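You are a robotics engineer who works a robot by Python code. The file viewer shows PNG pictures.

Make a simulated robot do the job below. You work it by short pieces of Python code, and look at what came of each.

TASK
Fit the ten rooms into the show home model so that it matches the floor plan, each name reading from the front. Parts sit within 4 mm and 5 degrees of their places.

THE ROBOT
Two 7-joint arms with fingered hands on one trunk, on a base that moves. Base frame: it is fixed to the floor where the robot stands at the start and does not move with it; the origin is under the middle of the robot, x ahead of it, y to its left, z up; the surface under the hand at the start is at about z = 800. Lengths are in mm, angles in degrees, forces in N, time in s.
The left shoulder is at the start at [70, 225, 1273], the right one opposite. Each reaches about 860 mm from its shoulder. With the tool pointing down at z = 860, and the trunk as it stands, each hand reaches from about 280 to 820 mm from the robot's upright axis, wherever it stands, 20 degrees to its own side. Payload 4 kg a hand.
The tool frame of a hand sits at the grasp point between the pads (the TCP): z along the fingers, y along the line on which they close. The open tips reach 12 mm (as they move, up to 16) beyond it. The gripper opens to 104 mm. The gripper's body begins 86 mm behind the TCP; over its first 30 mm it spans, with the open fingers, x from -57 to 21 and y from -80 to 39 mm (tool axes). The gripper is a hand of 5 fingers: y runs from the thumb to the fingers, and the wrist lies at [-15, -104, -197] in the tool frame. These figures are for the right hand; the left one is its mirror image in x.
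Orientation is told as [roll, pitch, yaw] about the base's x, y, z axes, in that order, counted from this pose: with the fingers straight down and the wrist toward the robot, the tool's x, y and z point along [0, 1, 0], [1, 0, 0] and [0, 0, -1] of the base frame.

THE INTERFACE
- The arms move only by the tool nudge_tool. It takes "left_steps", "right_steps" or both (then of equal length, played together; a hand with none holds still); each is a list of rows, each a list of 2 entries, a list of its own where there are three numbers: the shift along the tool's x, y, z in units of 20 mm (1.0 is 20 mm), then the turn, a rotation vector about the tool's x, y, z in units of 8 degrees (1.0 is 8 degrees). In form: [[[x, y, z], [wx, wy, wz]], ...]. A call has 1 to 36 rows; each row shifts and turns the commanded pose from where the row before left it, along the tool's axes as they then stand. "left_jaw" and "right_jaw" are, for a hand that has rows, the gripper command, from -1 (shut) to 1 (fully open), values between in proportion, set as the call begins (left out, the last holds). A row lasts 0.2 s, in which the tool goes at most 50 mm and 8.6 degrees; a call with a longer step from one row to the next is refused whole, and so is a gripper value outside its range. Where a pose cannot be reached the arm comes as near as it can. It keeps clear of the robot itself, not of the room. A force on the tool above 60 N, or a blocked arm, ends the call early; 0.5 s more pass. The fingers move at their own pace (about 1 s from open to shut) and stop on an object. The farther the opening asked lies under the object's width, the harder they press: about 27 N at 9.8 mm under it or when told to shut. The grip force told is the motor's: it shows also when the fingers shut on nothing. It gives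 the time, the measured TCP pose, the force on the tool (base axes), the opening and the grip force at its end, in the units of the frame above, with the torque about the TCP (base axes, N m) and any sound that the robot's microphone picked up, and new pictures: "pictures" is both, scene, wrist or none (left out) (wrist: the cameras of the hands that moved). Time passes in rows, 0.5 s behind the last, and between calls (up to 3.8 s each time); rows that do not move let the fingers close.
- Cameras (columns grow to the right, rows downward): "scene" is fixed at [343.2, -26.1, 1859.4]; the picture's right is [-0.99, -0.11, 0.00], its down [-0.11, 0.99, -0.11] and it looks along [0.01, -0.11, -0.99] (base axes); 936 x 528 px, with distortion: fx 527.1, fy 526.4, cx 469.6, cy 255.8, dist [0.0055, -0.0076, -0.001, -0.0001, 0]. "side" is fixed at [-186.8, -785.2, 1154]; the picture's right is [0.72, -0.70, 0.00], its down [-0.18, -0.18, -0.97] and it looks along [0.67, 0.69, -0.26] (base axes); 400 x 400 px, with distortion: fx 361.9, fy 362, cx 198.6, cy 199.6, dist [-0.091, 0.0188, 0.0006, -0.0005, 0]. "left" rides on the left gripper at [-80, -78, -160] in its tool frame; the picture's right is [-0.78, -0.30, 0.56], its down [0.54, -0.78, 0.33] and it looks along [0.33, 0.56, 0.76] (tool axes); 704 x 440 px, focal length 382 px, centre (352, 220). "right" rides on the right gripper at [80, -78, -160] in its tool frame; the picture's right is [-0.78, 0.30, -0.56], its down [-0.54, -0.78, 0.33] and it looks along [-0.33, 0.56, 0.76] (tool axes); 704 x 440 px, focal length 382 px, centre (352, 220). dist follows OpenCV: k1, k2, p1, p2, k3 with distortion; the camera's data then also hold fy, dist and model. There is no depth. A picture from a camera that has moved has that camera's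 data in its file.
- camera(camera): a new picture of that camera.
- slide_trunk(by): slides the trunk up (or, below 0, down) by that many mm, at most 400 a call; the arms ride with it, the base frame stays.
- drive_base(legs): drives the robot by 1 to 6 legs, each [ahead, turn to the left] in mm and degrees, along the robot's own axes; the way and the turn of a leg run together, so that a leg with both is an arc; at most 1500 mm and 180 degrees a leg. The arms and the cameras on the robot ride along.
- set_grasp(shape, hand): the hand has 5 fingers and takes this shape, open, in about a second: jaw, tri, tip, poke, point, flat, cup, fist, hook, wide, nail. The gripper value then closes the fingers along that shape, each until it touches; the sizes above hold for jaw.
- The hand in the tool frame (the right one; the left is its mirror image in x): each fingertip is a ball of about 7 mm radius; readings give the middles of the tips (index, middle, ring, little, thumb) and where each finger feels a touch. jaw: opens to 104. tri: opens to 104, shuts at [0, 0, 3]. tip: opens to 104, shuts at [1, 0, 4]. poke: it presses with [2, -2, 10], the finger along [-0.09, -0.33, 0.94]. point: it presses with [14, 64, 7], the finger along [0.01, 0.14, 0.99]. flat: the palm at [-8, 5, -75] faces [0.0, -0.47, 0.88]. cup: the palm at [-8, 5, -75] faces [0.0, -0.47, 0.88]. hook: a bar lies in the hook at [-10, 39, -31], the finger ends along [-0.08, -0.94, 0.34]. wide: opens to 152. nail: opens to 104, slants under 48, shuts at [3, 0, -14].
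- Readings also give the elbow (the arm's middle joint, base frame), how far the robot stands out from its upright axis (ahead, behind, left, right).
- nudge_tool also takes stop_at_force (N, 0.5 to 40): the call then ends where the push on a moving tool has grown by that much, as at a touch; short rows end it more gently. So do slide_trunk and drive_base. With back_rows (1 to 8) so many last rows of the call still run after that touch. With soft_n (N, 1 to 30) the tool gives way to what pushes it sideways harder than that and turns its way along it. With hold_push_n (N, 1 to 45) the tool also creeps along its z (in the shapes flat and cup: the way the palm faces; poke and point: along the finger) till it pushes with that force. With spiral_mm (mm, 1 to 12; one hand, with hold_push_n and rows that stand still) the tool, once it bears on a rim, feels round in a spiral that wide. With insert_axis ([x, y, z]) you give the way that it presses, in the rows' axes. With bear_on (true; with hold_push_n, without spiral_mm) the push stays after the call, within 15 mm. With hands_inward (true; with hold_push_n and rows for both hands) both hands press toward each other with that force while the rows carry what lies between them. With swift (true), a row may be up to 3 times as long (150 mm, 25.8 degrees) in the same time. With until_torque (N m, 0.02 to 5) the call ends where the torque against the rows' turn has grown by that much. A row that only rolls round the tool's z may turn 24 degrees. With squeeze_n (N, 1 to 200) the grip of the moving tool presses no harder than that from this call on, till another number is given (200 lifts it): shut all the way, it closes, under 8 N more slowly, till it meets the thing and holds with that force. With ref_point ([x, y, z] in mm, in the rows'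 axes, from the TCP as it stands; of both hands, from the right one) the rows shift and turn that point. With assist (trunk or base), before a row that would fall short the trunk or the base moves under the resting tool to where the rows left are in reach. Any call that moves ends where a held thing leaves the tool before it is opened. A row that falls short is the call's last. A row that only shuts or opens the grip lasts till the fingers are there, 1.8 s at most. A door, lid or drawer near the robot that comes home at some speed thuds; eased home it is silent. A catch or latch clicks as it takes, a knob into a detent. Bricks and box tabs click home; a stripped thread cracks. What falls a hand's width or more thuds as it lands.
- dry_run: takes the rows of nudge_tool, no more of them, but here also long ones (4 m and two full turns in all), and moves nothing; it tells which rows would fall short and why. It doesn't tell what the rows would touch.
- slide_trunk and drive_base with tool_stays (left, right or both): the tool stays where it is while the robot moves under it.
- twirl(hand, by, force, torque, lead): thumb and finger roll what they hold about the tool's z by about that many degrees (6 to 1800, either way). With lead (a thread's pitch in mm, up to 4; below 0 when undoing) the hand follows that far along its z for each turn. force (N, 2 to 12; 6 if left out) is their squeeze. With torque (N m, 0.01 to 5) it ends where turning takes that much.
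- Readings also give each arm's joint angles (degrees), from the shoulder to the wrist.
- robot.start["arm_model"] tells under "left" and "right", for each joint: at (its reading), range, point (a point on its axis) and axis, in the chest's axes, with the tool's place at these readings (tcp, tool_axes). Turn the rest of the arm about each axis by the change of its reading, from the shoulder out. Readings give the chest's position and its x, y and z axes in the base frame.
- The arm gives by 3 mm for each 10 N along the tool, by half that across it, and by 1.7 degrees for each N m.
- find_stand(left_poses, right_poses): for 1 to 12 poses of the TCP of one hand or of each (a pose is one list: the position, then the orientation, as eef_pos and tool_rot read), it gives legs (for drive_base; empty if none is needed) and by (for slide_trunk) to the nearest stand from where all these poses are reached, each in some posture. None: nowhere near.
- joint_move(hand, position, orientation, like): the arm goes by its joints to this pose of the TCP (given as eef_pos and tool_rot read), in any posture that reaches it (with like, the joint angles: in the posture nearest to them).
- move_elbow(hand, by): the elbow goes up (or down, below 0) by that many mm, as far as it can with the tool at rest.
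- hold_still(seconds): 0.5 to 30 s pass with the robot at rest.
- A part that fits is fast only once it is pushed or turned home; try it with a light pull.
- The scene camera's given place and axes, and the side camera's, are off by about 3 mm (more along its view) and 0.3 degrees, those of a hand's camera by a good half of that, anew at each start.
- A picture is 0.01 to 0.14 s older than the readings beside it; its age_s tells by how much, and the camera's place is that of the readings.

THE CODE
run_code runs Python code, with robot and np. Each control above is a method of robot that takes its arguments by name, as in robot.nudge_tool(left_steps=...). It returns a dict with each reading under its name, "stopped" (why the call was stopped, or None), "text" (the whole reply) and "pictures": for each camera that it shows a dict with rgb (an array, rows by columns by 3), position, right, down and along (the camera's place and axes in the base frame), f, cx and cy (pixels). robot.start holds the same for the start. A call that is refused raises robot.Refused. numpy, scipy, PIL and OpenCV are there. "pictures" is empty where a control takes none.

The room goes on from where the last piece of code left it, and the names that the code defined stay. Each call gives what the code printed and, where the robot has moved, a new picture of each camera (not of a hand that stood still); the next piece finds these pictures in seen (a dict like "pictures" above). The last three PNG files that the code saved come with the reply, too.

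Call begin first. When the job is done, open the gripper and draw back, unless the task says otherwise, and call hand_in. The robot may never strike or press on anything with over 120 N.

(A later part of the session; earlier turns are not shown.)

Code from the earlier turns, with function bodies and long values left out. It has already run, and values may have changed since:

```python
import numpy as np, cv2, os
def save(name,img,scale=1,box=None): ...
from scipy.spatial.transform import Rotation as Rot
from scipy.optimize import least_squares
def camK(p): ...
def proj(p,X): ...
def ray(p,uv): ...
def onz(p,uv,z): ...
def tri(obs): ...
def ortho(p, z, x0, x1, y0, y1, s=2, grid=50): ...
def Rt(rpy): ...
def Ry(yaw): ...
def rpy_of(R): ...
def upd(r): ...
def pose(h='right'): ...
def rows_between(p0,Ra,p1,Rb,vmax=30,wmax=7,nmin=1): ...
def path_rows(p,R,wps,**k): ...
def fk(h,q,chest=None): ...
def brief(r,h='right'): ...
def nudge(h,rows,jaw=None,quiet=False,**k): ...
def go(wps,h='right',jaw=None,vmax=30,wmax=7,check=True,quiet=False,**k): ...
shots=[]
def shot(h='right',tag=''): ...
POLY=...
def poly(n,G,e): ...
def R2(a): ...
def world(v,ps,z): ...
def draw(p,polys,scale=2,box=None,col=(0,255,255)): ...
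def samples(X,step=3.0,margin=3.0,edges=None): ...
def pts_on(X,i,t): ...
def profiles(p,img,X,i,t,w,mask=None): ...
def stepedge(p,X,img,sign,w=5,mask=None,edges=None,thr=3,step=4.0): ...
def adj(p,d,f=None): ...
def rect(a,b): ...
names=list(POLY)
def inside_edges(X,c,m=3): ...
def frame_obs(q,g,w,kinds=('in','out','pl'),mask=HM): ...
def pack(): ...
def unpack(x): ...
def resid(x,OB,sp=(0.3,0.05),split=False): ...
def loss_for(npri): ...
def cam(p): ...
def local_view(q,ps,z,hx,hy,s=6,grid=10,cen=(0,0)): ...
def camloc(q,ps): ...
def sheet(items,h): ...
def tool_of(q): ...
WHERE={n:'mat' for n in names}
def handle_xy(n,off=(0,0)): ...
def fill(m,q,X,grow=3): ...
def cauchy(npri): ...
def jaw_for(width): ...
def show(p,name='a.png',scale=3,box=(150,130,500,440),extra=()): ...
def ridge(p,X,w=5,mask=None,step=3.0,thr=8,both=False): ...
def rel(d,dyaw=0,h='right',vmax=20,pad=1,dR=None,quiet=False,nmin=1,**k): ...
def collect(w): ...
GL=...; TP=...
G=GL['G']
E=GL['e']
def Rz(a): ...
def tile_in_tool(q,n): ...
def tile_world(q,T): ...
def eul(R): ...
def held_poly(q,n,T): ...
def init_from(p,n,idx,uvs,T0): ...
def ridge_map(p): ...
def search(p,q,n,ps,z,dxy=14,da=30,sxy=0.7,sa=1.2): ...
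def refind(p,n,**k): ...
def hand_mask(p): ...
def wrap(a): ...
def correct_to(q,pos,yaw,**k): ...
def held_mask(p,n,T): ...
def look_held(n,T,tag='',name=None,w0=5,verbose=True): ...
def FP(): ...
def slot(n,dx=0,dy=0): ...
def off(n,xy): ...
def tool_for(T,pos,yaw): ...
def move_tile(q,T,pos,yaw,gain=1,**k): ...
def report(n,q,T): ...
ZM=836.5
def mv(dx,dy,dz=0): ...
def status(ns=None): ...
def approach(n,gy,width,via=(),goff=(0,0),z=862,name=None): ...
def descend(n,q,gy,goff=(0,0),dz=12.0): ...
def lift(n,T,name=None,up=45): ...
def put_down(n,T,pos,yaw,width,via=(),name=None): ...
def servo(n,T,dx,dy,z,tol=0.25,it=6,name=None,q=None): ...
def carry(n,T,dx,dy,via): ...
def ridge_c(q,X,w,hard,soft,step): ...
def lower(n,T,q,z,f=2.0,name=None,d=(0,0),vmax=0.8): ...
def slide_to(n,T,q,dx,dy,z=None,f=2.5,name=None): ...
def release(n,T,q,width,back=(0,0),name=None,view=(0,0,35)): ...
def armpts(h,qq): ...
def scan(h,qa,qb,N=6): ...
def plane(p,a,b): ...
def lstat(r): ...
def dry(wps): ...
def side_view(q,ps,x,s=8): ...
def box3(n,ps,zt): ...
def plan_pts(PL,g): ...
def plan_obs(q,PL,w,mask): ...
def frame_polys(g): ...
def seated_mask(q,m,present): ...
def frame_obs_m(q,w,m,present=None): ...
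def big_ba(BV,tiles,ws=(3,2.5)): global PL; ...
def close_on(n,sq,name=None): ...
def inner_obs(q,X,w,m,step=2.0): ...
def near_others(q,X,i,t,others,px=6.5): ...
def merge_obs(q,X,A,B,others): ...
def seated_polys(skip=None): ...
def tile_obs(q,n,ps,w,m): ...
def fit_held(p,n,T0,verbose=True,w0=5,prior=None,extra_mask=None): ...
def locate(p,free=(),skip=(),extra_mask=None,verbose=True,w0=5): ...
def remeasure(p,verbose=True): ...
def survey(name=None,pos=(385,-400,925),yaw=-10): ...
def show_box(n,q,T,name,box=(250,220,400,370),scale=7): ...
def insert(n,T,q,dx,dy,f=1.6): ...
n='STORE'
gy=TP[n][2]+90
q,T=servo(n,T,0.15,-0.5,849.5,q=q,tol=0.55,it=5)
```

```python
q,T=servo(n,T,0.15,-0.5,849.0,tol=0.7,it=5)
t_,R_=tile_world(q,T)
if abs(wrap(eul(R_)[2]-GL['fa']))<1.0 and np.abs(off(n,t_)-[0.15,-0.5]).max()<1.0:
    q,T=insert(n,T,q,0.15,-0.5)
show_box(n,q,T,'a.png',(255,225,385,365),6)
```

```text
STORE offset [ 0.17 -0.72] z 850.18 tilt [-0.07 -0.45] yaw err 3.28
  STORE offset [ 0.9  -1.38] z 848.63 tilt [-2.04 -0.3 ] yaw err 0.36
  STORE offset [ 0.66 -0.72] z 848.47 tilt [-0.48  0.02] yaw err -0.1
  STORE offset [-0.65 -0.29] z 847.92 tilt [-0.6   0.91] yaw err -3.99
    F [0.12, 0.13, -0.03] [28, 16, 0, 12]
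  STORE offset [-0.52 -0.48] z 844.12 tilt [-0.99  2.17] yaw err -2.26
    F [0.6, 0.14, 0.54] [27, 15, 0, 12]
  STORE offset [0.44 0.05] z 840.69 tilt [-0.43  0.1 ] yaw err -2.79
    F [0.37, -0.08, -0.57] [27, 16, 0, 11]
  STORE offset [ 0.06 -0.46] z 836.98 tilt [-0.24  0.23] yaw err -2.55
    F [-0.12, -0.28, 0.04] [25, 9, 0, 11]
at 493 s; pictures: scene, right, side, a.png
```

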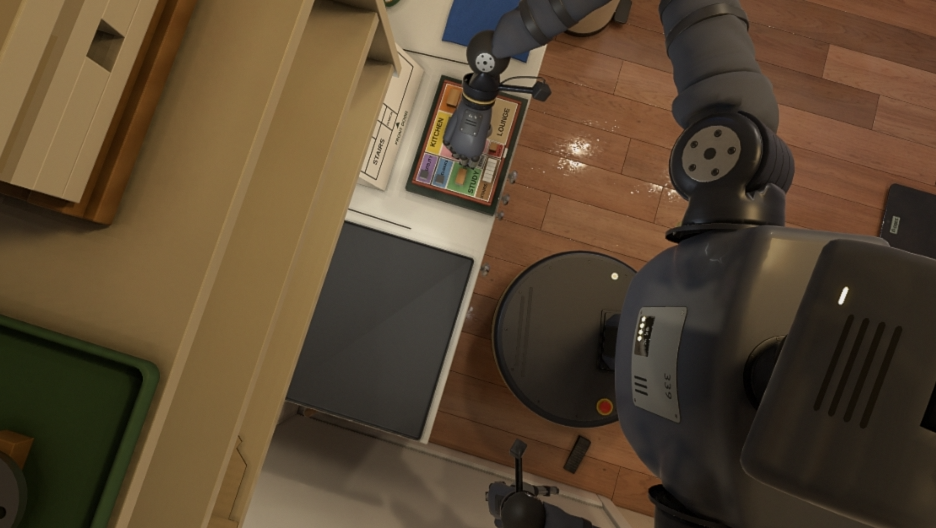

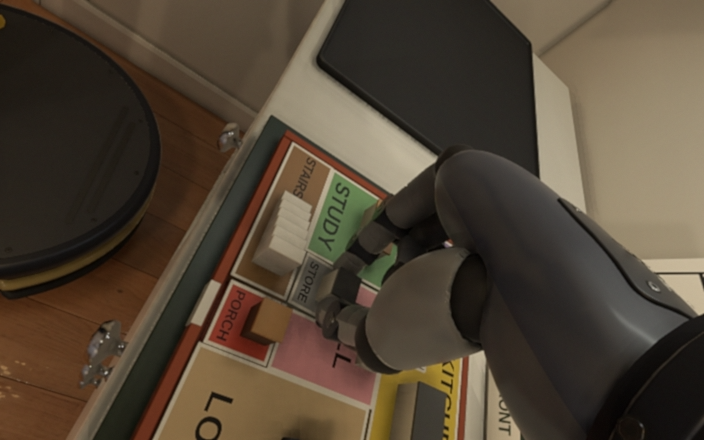

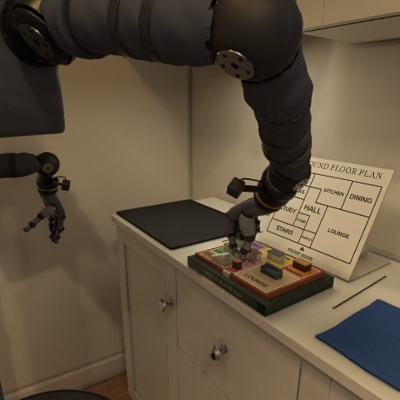

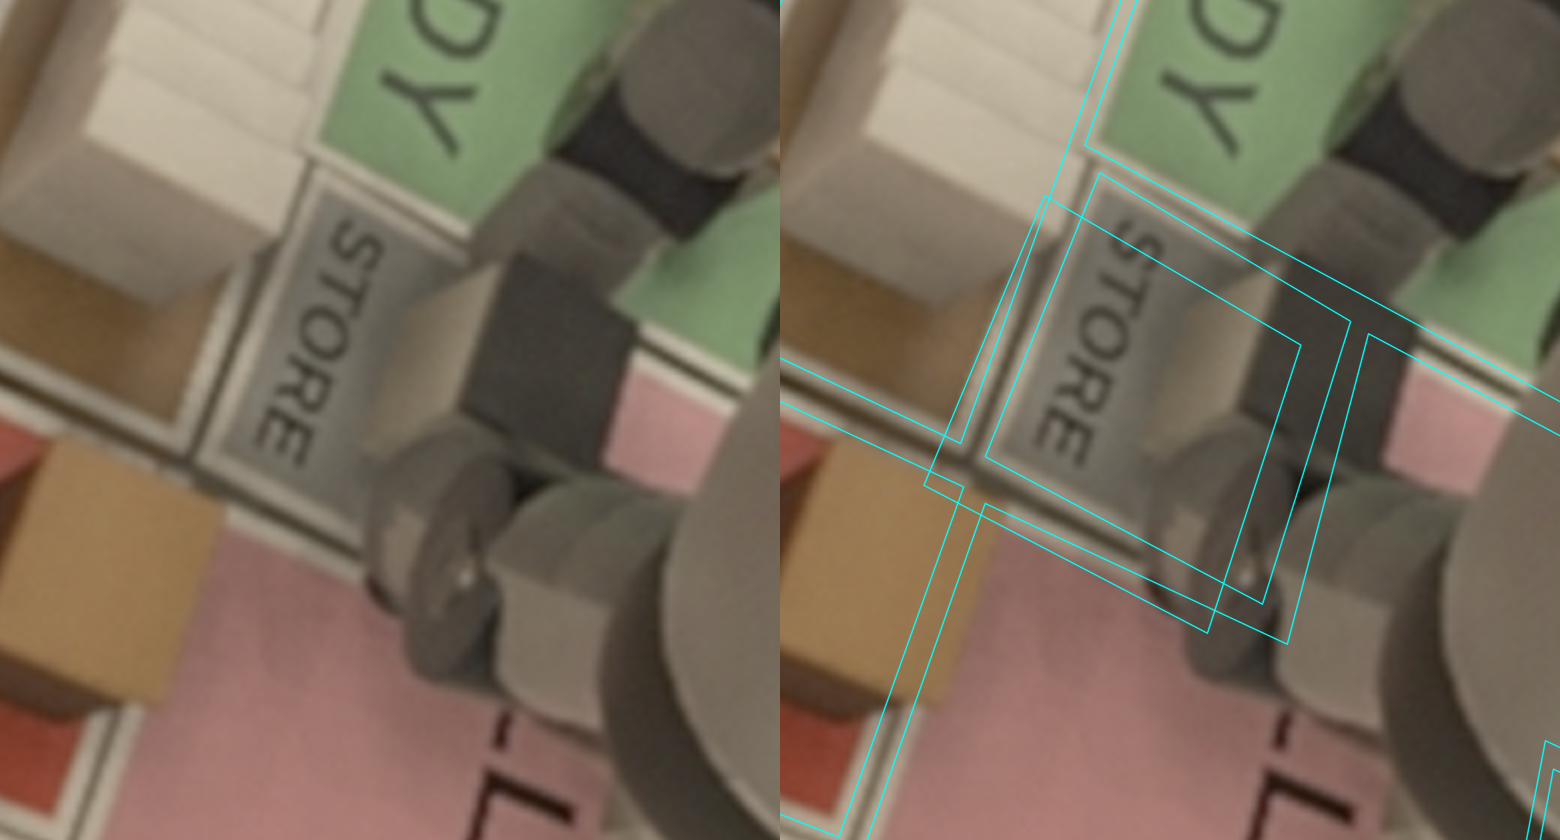

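```python
r=move_tile(q,T,np.r_[slot(n,0.1,-0.4),836.4],GL['fa'],vmax=0.5,pad=3,nmin=5,stop_at_force=2,quiet=True)
p,q,T=look_held(n,T,'S1',verbose=False); report(n,q,T)
q=release(n,T,q,22,view=(0,-20,40))
def remeasure(p,verbose=True):
    seated=[k for k in names if WHERE[k]=='model']
    q,fp=locate(p,free=seated,w0=3,verbose=verbose)
    for k in seated:
        if k in p['info'] and p['info'][k][0]>=30: TP[k]=list(fp[k])
    status(); return q
q=survey('a.png',pos=(350,-420,935))
save('b.png',local_view(q,FP(),ZM,95,125,5,grid=0))
```

```text
held at [ 363.24 -338.54  836.3 ] [ -0.47  -0.7  -11.42] in tool [ 4.9   0.34 12.12]
  STORE offset [ 0.6  -0.64] z 836.3 tilt [-0.47 -0.7 ] yaw err -0.77
  loc d [-0.27 -0.78  0.27 -0.02 -0.01 -0.03] {'CLOAKS': (17, 0.24), 'STUDY': (66, 0.06), 'STAIRS': (100, 0.06), 'PORCH': (34, 0.23), 'STORE': (35, 0.09), 'HALL': (81, 0.15), 'KITCHEN': (37, 0.1), 'LOUNGE': (91, 0.04), 'out': (24, 0.24), 'plan': (14, 0.2)}
  found STORE [ 363.19 -338.83  -10.31] score 17.6 moved [-0.06 -0.29  1.1 ]
   UTILITY offset [0.48 0.58] yaw err -0.05
   CLOAKS offset [-1.91  0.55] yaw err -0.2
   STUDY offset [-1.3   0.13] yaw err -0.01
   STAIRS offset [-0.74  0.51] yaw err 0.03
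   PORCH offset [ 0.8  -0.67] yaw err 0.07
   STORE offset [ 0.6  -0.94] yaw err 0.33
   HALL offset [ 0.99 -1.17] yaw err -0.02
   KITCHEN offset [ 0.44 -1.22] yaw err 0.05
   DINING offset [ 0.57 -0.56] yaw err -0.01
   LOUNGE offset [-0.87 -0.51] yaw err -0.0
  loc d [ 0.88  0.87 -0.11  0.06 -0.08  0.06] {'UTILITY': (53, 0.17), 'CLOAKS': (62, 0.15), 'STUDY': (86, 0.13), 'STAIRS': (79, 0.06), 'PORCH': (43, 0.21), 'STORE': (30, 0.03), 'HALL': (107, 0.05), 'KITCHEN': (135, 0.14), 'DINING': (74, 0.05), 'LOUNGE': (155, 0.09), 'out': (93, 0.08), 'plan': (130, 0.09)}
   UTILITY offset [ 0.46 -2.94] yaw err -0.13
   CLOAKS offset [-1.96 -2.98] yaw err -0.26
   STUDY offset [-1.33 -2.94] yaw err -0.15
   STAIRS offset [-0.77 -2.48] yaw err 0.06
   PORCH offset [ 0.67 -0.58] yaw err 0.33
   STORE offset [ 0.58 -3.38] yaw err 0.09
   HALL offset [ 0.9  -1.09] yaw err -0.02
   KITCHEN offset [ 0.4  -1.15] yaw err 0.07
   DINING offset [ 0.62 -0.5 ] yaw err 0.02
   LOUNGE offset [-0.93 -0.41] yaw err -0.04
at 504 s; pictures: scene, right, side, a.png, b.png
```

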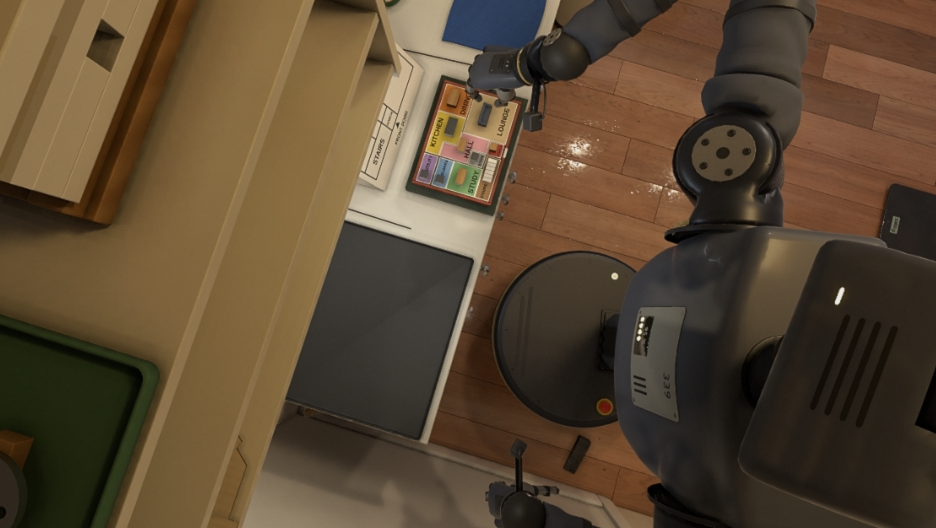

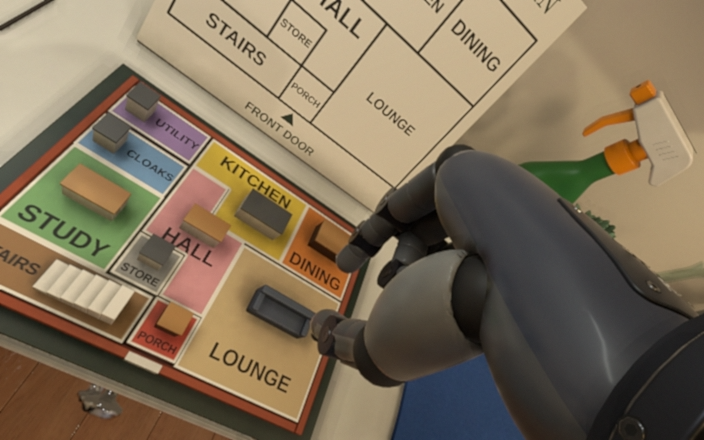

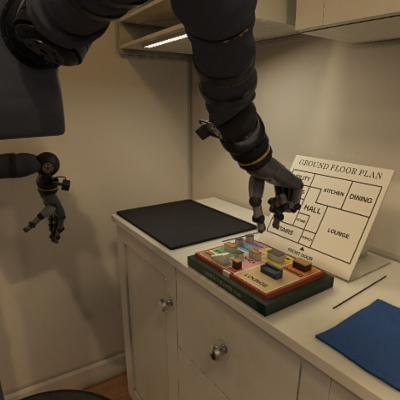

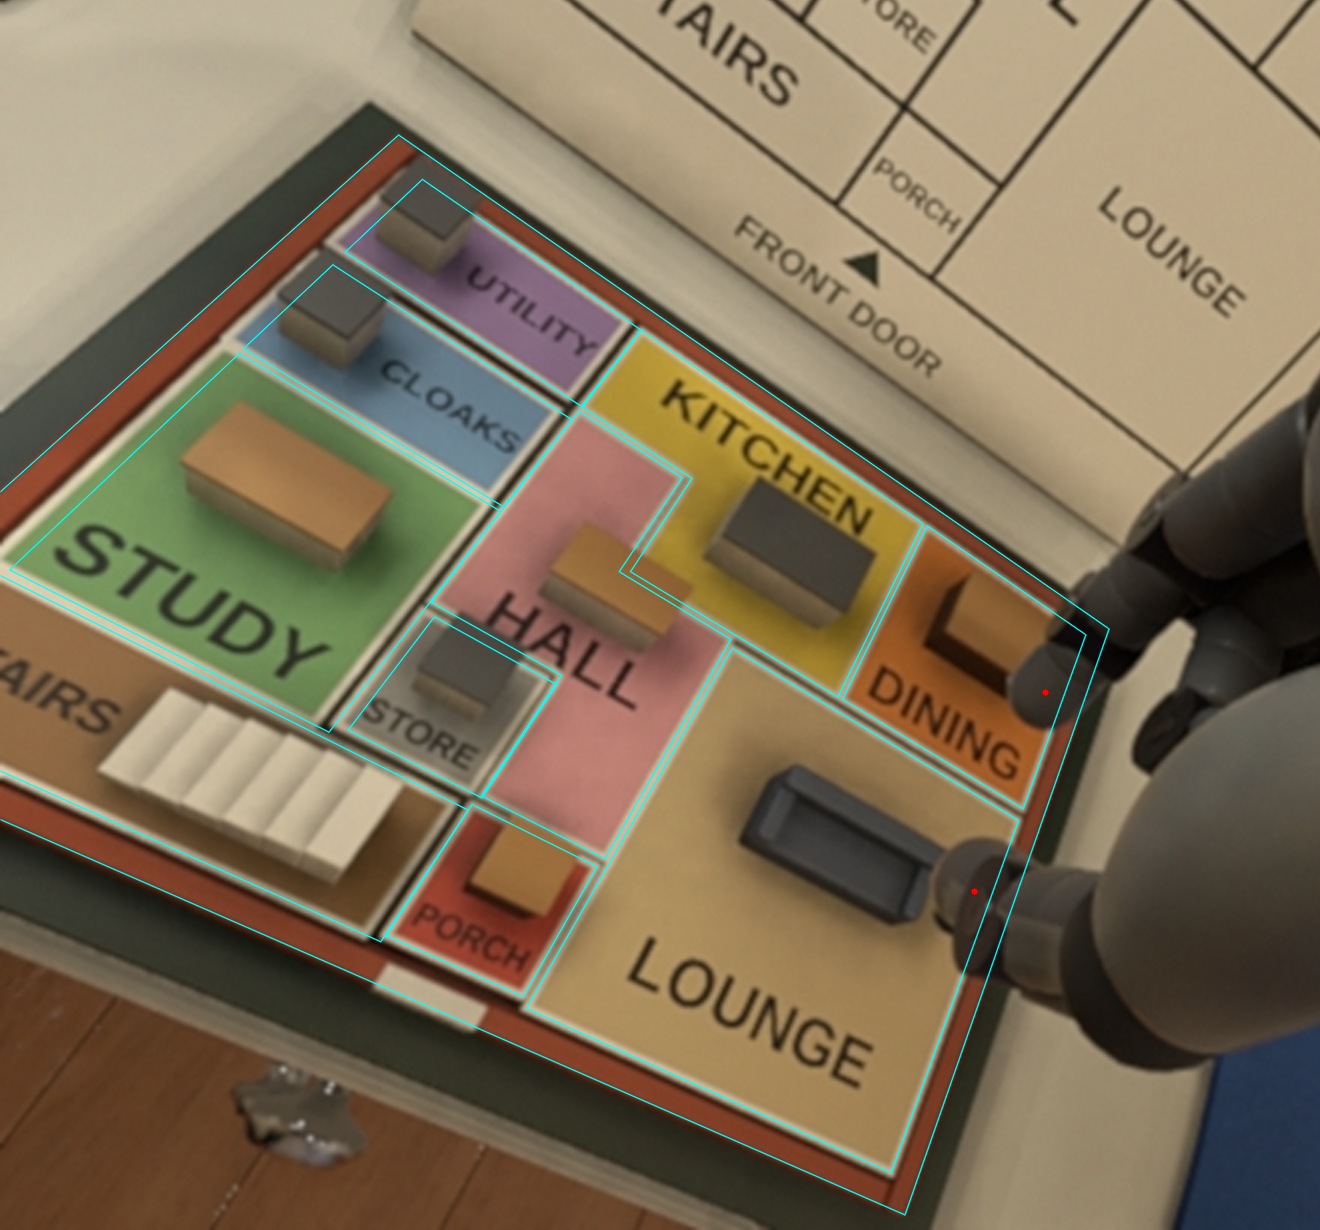

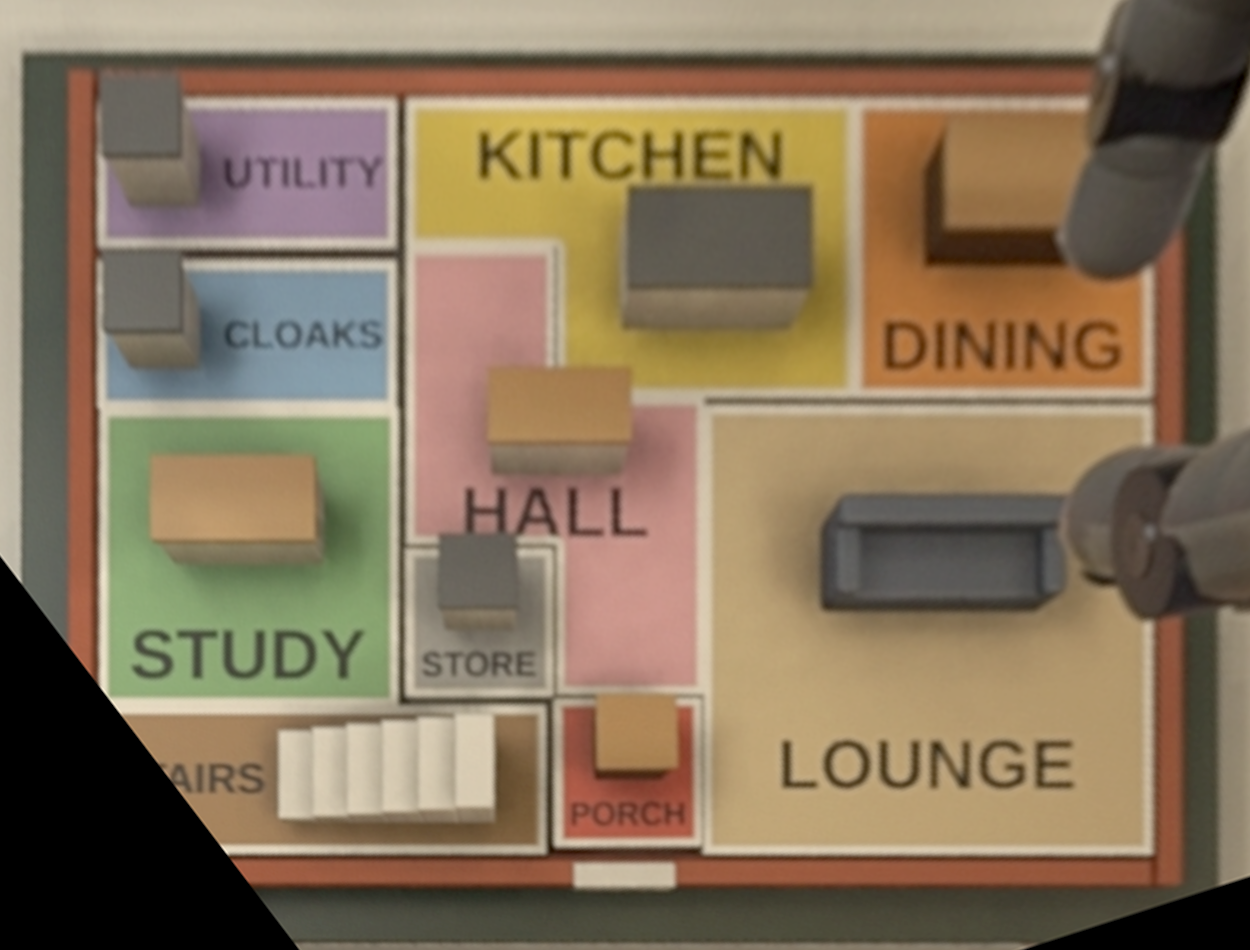

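```python
prev={'UTILITY':(0.48,0.58),'CLOAKS':(-1.91,0.55),'STUDY':(-1.3,0.13),'STAIRS':(-0.74,0.51),'STORE':(0.6,-0.94)}
for k,v in prev.items(): TP[k]=list(slot(k,*v))+[GL['fa']]
fin=[shots[-1]]
for pos,yaw in (([375,-375,935],-10),([420,-390,935],45),([440,-360,935],85)):
    go([(pos,yaw)],quiet=True); upd(robot.hold_still(seconds=0.5)); fin.append(shot(tag='fin'))
cams=[locate(p,verbose=False)[0] for p in fin]
for k in names:
    x=np.zeros(6); v=np.c_[poly(k,G,E),np.zeros(len(POLY[k]))]
    WX=lambda x:v@(Rz(GL['fa'])@Rot.from_rotvec(np.radians(x[3:])).as_matrix()).T+np.r_[slot(k,x[0],x[1]),ZM+x[2]]
    x[:2]=off(k,TP[k])
    for it in range(2):
        ob=[]
        for p,c in zip(fin,cams):
            m=hand_mask(p)
            for j in names: fill(m,c,box3(j,TP[j],ZM))
            ob.append((c,)+inner_obs(c,WX(x),1.5,m,1.5))
        f=lambda x:np.concatenate([((proj(c,pts_on(WX(x),i,t))-mm)*nr).sum(1) for c,i,t,mm,nr in ob if len(i)])
        x=least_squares(f,x,loss='cauchy',f_scale=0.4).x
    print('%-8s off %5.2f %5.2f  dz %5.2f  tilt %5.2f %5.2f  yaw %5.2f  n %d res %.2f'%(k,*x,len(f(x)),np.median(np.abs(f(x)))))
save('a.png',local_view(cams[1],FP(),ZM,95,125,5,grid=0))
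show(fin[1],'b.png',3,(0,30,440,440))
```

```text
UTILITY  off  0.46  0.63  dz -0.33  tilt -0.91  2.15  yaw -0.39  n 347 res 0.06
CLOAKS   off -1.99  0.59  dz -0.12  tilt -0.74  1.60  yaw -0.26  n 369 res 0.08
STUDY    off -1.27  0.18  dz -0.16  tilt -0.40  0.56  yaw -0.03  n 603 res 0.08
STAIRS   off -0.68  0.60  dz -0.27  tilt -0.20  0.73  yaw -0.02  n 543 res 0.10
PORCH    off  0.72 -0.60  dz  0.01  tilt  0.92 -0.73  yaw  0.41  n 206 res 0.16
STORE    off  0.59 -0.92  dz -0.07  tilt -0.64 -0.32  yaw  0.07  n 205 res 0.08
HALL     off  1.04 -1.14  dz -0.12  tilt  0.14  0.36  yaw  0.01  n 627 res 0.06
KITCHEN  off  0.43 -1.20  dz -0.21  tilt  0.20  1.26  yaw -0.01  n 667 res 0.08
DINING   off  0.41 -0.53  dz -0.34  tilt  0.48  1.14  yaw -0.02  n 234 res 0.07
LOUNGE   off -0.77 -0.43  dz -0.29  tilt  0.27  0.26  yaw -0.02  n 527 res 0.05
at 510 s; pictures: scene, right, side, a.png, b.png
```

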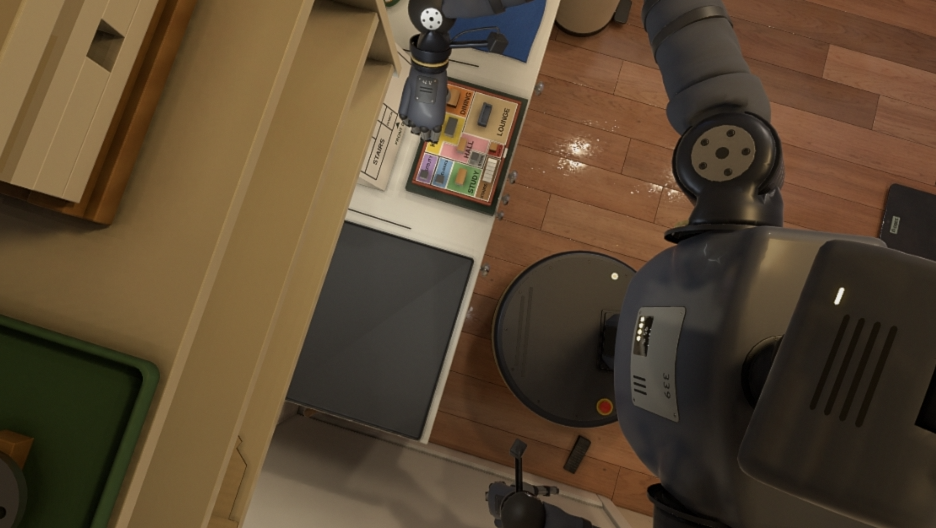

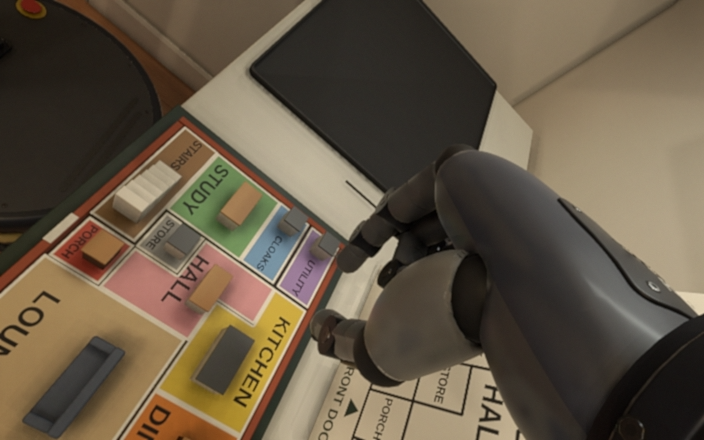

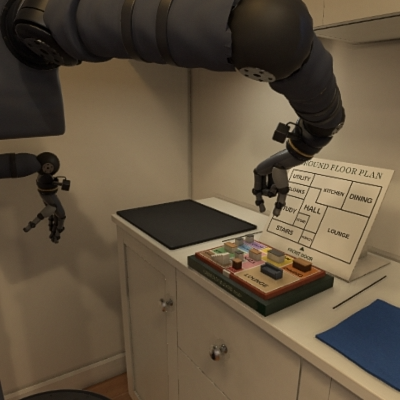

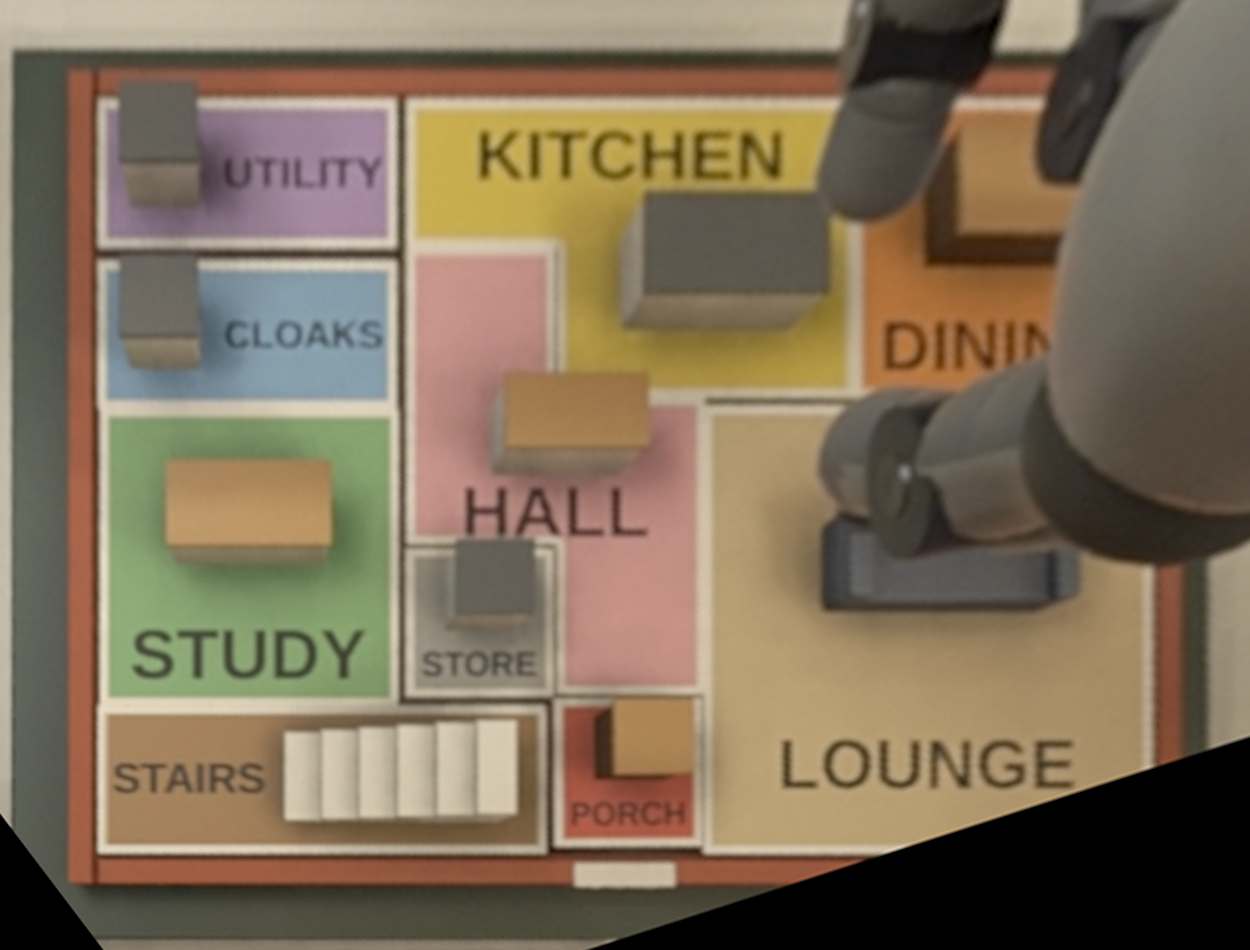

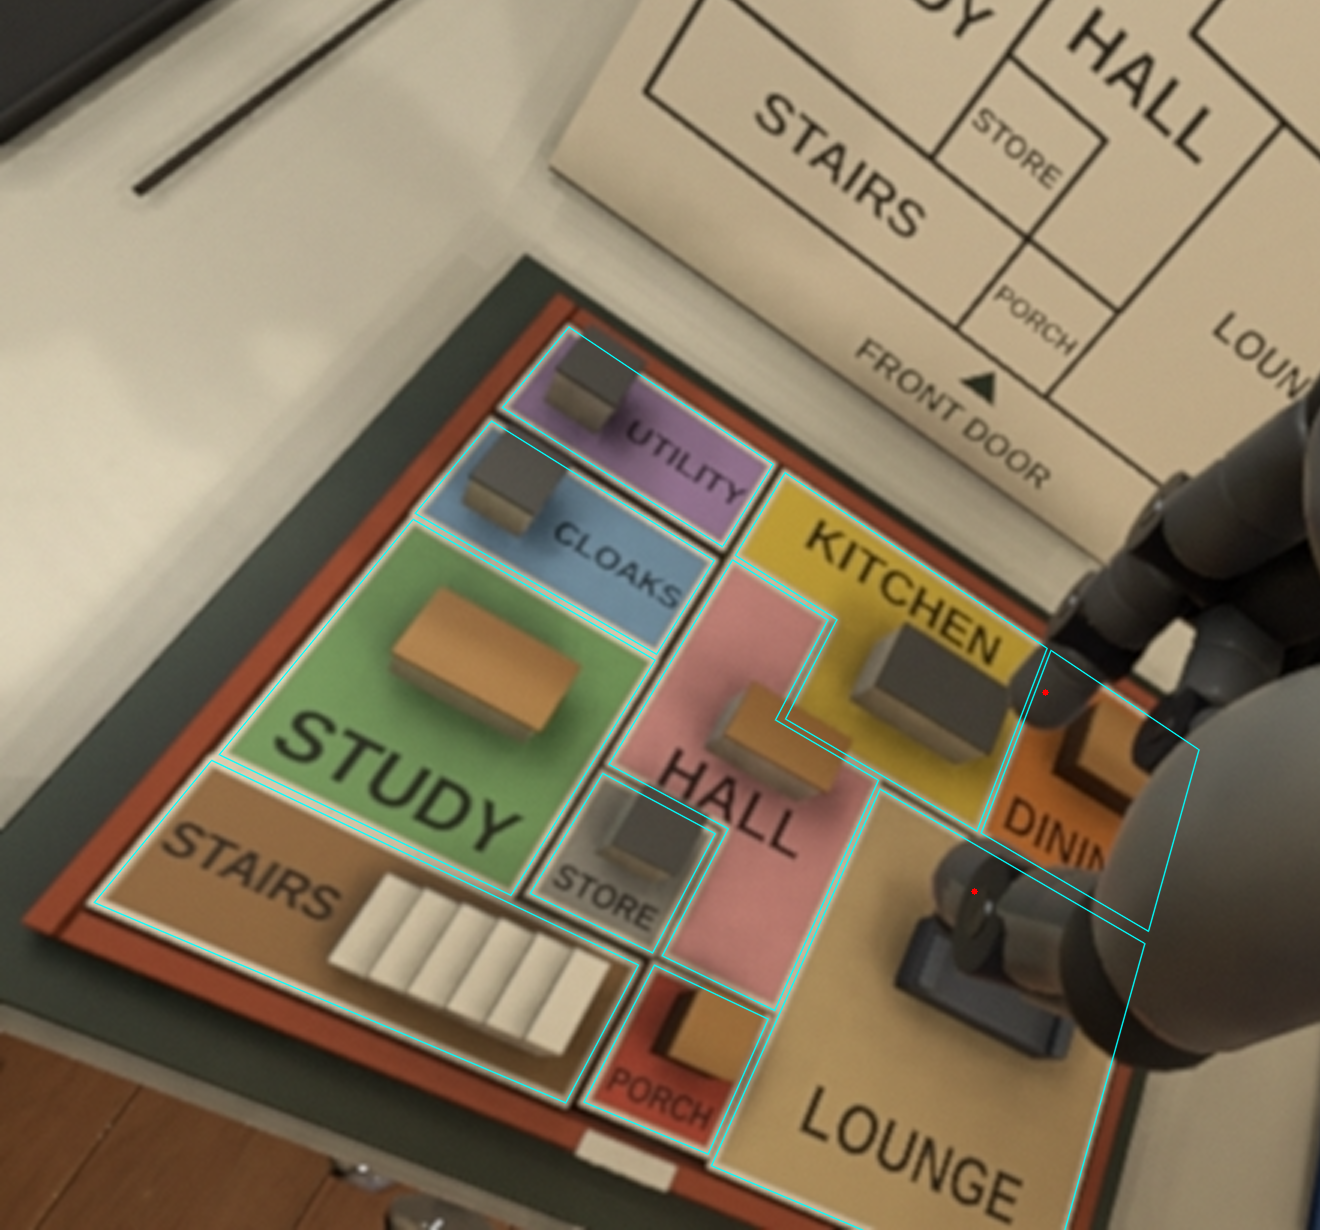

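```python
r = go([([410,-300,980],40),([440,-240,1080],0)],jaw=1)
try:
    print(r['text'])
except Exception as e:
    print(r, e)
```

```text
t 513.5 pos [440.6, -240.3, 1079.2] rot [0.1, -0.1, 0.0] F [0.5, -0.6, 0.7] w 93.1 gf 0.1 elb [193.6, -531.2, 1241.6] stop None
    ["right joints allow a turn about the tool's z of: [100.0, -230.0]", 'stops so far: 1']
t: 513.5
left_eef_pos: [193.4, 301.0, 762.3]
left_tool_rot: [13.3, 34.4, 15.5]
left_ft_force: [0.0, -0.6, 0.5]
left_moment: [0.0, 0.02, 0.02]
left_grip_width: 103.6
left_grasp_force: 0.1
left_shape: jaw
left_fingertips: [[-6.5, 58.2, 3.5], [11.0, 59.7, 4.4], [28.9, 59.7, 0.0], [43.2, 56.6, -18.5], [-0.3, -58.7, 1.8]]
left_joint angles: [-32.1, 26.0, -4.7, 124.5, 8.4, -91.2, 25.8]
left_elbow: [-73.9, 368.2, 1012.0]
right_eef_pos: [440.6, -240.3, 1079.2]
right_tool_rot: [0.1, -0.1, 0.0]
right_ft_force: [0.5, -0.6, 0.7]
right_moment: [0.02, -0.01, 0.04]
right_grip_width: 93.1
right_grasp_force: 0.1
right_shape: tip
right_fingertips: [[-0.1, 58.2, 1.8], [-8.9, -4.6, -46.5], [-25.8, -7.3, -54.7], [-36.7, -8.3, -62.6], [0.9, -59.7, 1.5]]
right_joint angles: [72.9, 70.5, -70.4, 138.0, 54.7, -81.4, 67.1]
right_elbow: [193.6, -531.2, 1241.6]
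right joints allow a turn about the tool's z of: [100.0, -230.0]
trunk travel left (down, up): [-770.0, 170.0]
robot x, y, heading: [2.0, 3.1, -0.1]
stands out: [508.0, 270.0, 439.0, 598.0]
chest position: [0.9, -0.6, 1273.4]
chest axes: [[1.0, 0.0, -0.0001], [0.0, 1.0, 0.0001], [0.0001, -0.0001, 1.0]]
stops so far: 1
at 514 s; pictures: scene, right, side
```

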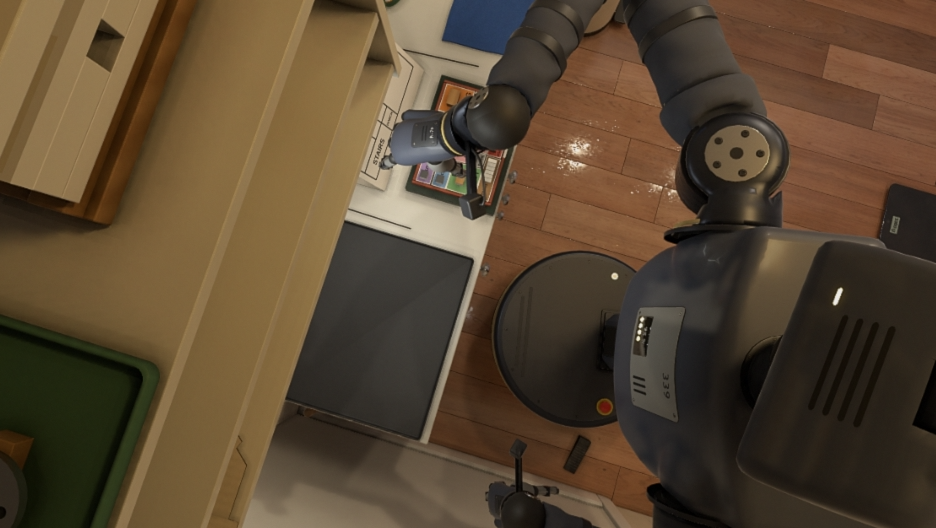

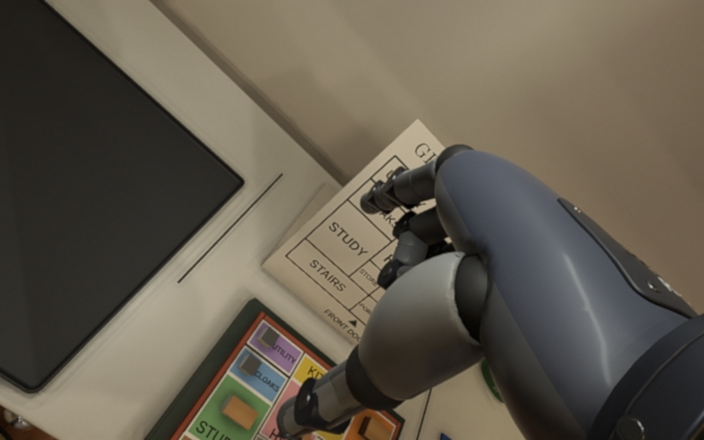

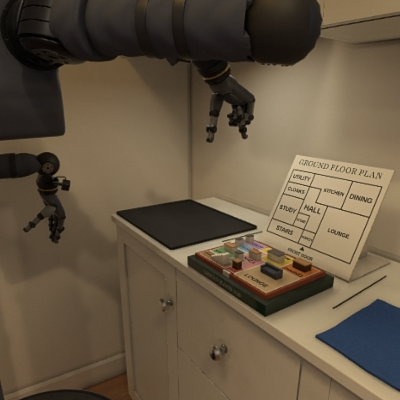

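```python
from PIL import Image
r = robot.hold_still(seconds=1.0)
s = robot.camera(camera='side')['pictures']['side']['rgb']
Image.fromarray(np.asarray(s)[140:330,175:400].astype('uint8')).resize((1125,950),Image.LANCZOS).save('final_side.png')
w = robot.camera(camera='right')['pictures']['right']['rgb']
Image.fromarray(np.asarray(w)[100:440,130:500].astype('uint8')).resize((1110,1020),Image.LANCZOS).save('final_right.png')
print(r['text'][:900])
```

```text
t: 516.7
left_eef_pos: [193.4, 301.1, 762.3]
left_tool_rot: [13.3, 34.4, 15.5]
left_ft_force: [0.4, 0.9, 0.1]
left_mean force: [-0.16, 0.04, -0.23]
left_moment: [0.01, -0.01, 0.01]
left_grip_width: 103.6
left_grasp_force: 0.1
left_shape: jaw
left_fingertips: [[-6.5, 58.2, 3.5], [11.0, 59.7, 4.4], [28.9, 59.7, 0.0], [43.2, 56.6, -18.5], [-0.3, -58.7, 1.8]]
left_joint angles: [-32.1, 26.0, -4.7, 124.5, 8.4, -91.2, 25.8]
left_elbow: [-73.9, 368.2, 1012.0]
right_eef_pos: [440.7, -240.3, 1079.0]
right_tool_rot: [0.1, -0.1, 0.1]
right_ft_force: [-0.6, -0.8, -0.2]
right_mean force: [0.38, -0.04, 0.05]
right_moment: [-0.02, 0.01, -0.03]
right_grip_width: 93.1
right_grasp_force: 0.1
right_shape: tip
right_fingertips: [[-0.1, 58.2, 1.8], [-8.9, -4.6, -46.5], [-25.8, -7.3, -54.7], [-36.7, -8.3, -62.6], [0.9, -59.7, 1.5]]
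right_joint angles: [72.9, 70.5, -70.5, 138.0, 54.8, -81.4, 67.0]
right_elbow:
at 518 s; pictures: scene, side, final_side.png, final_right.png
```

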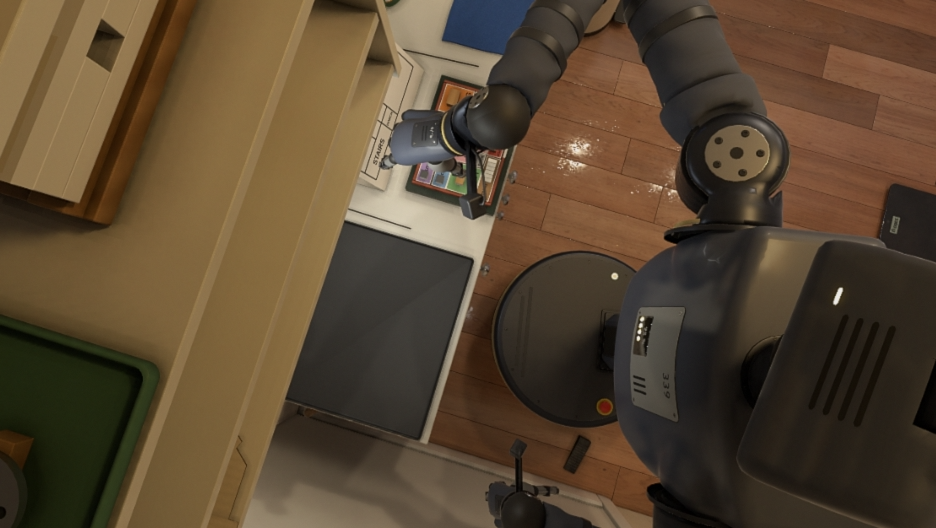

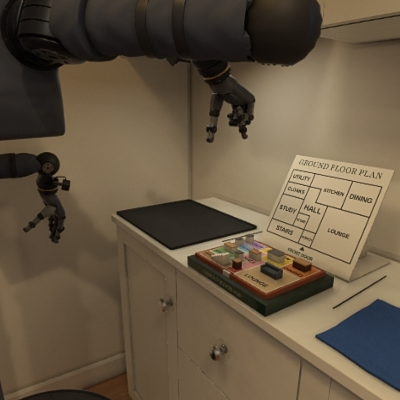

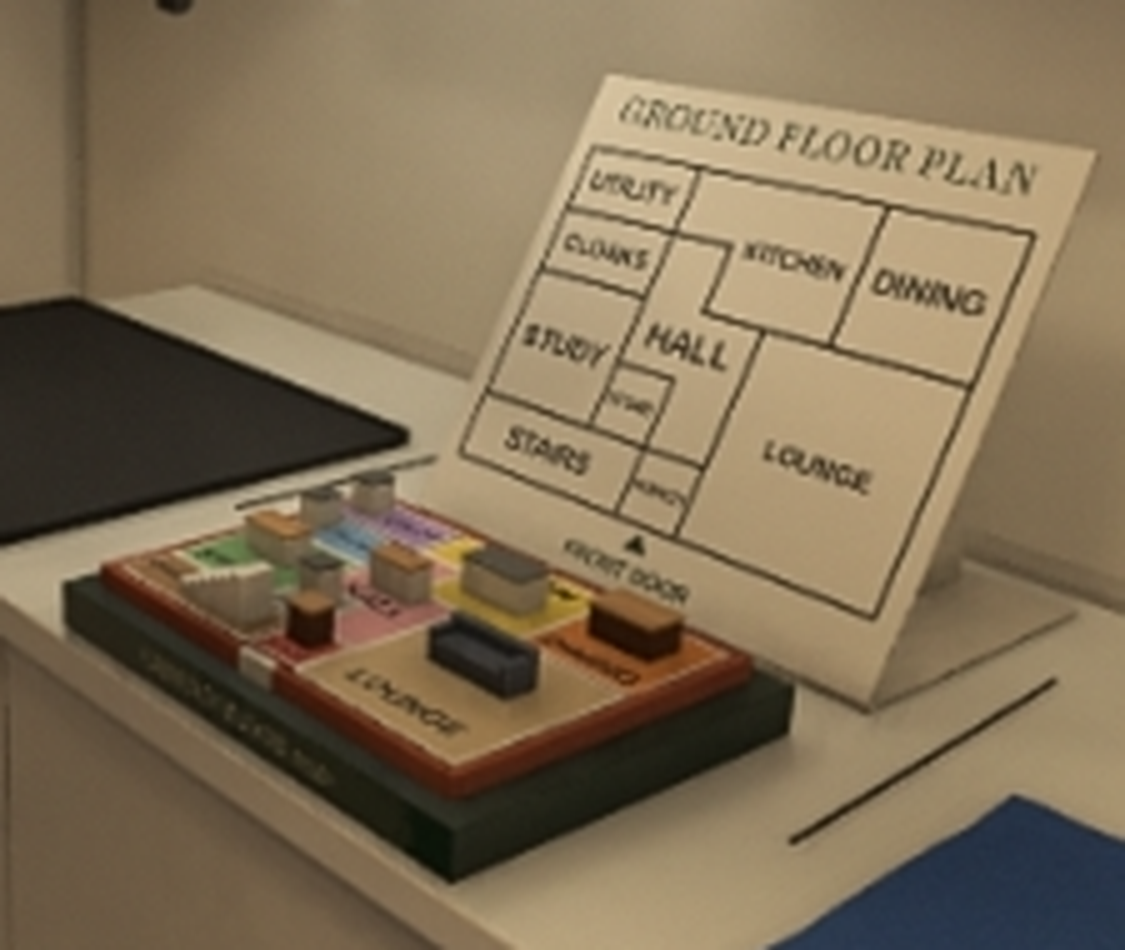

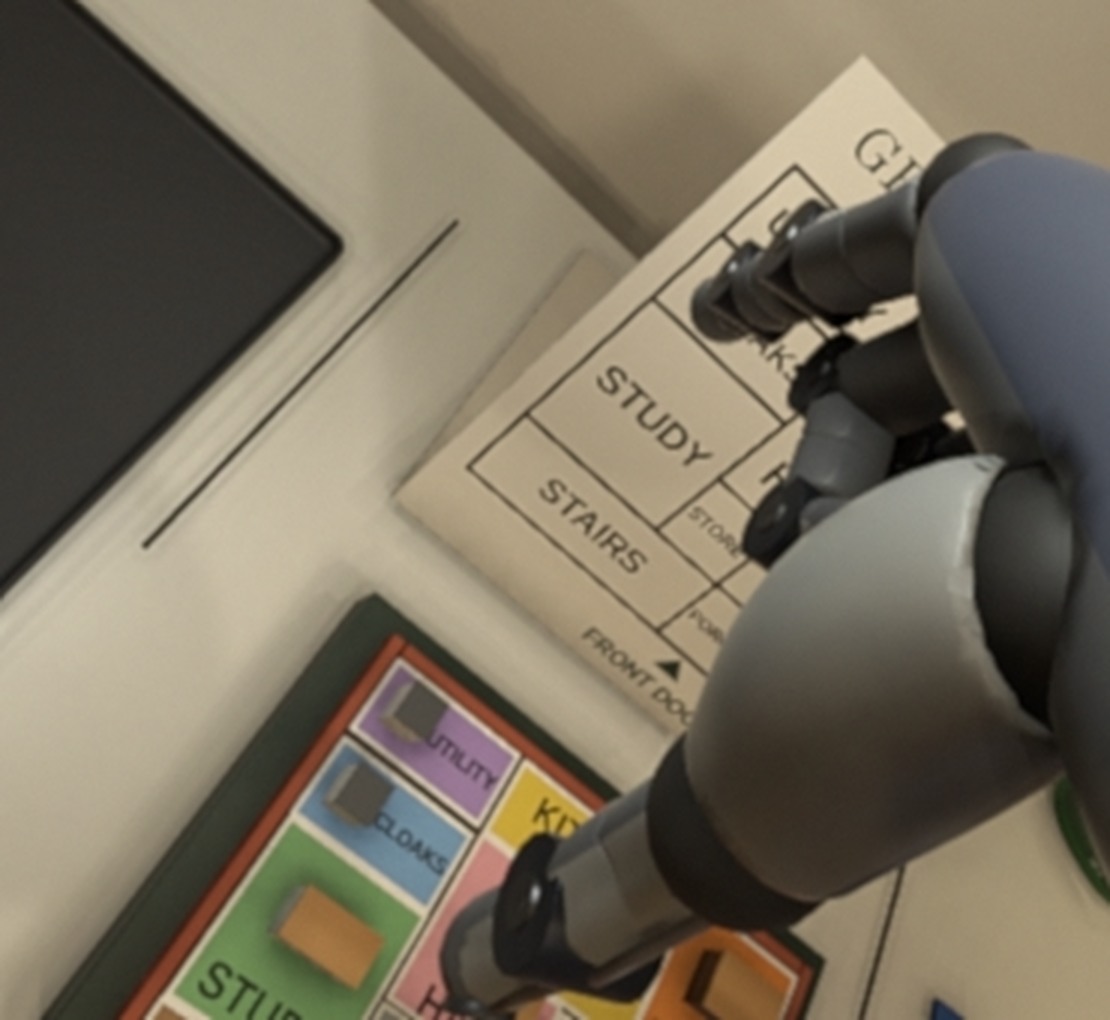

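Request:
hand_in()

```text
Handed in.
```

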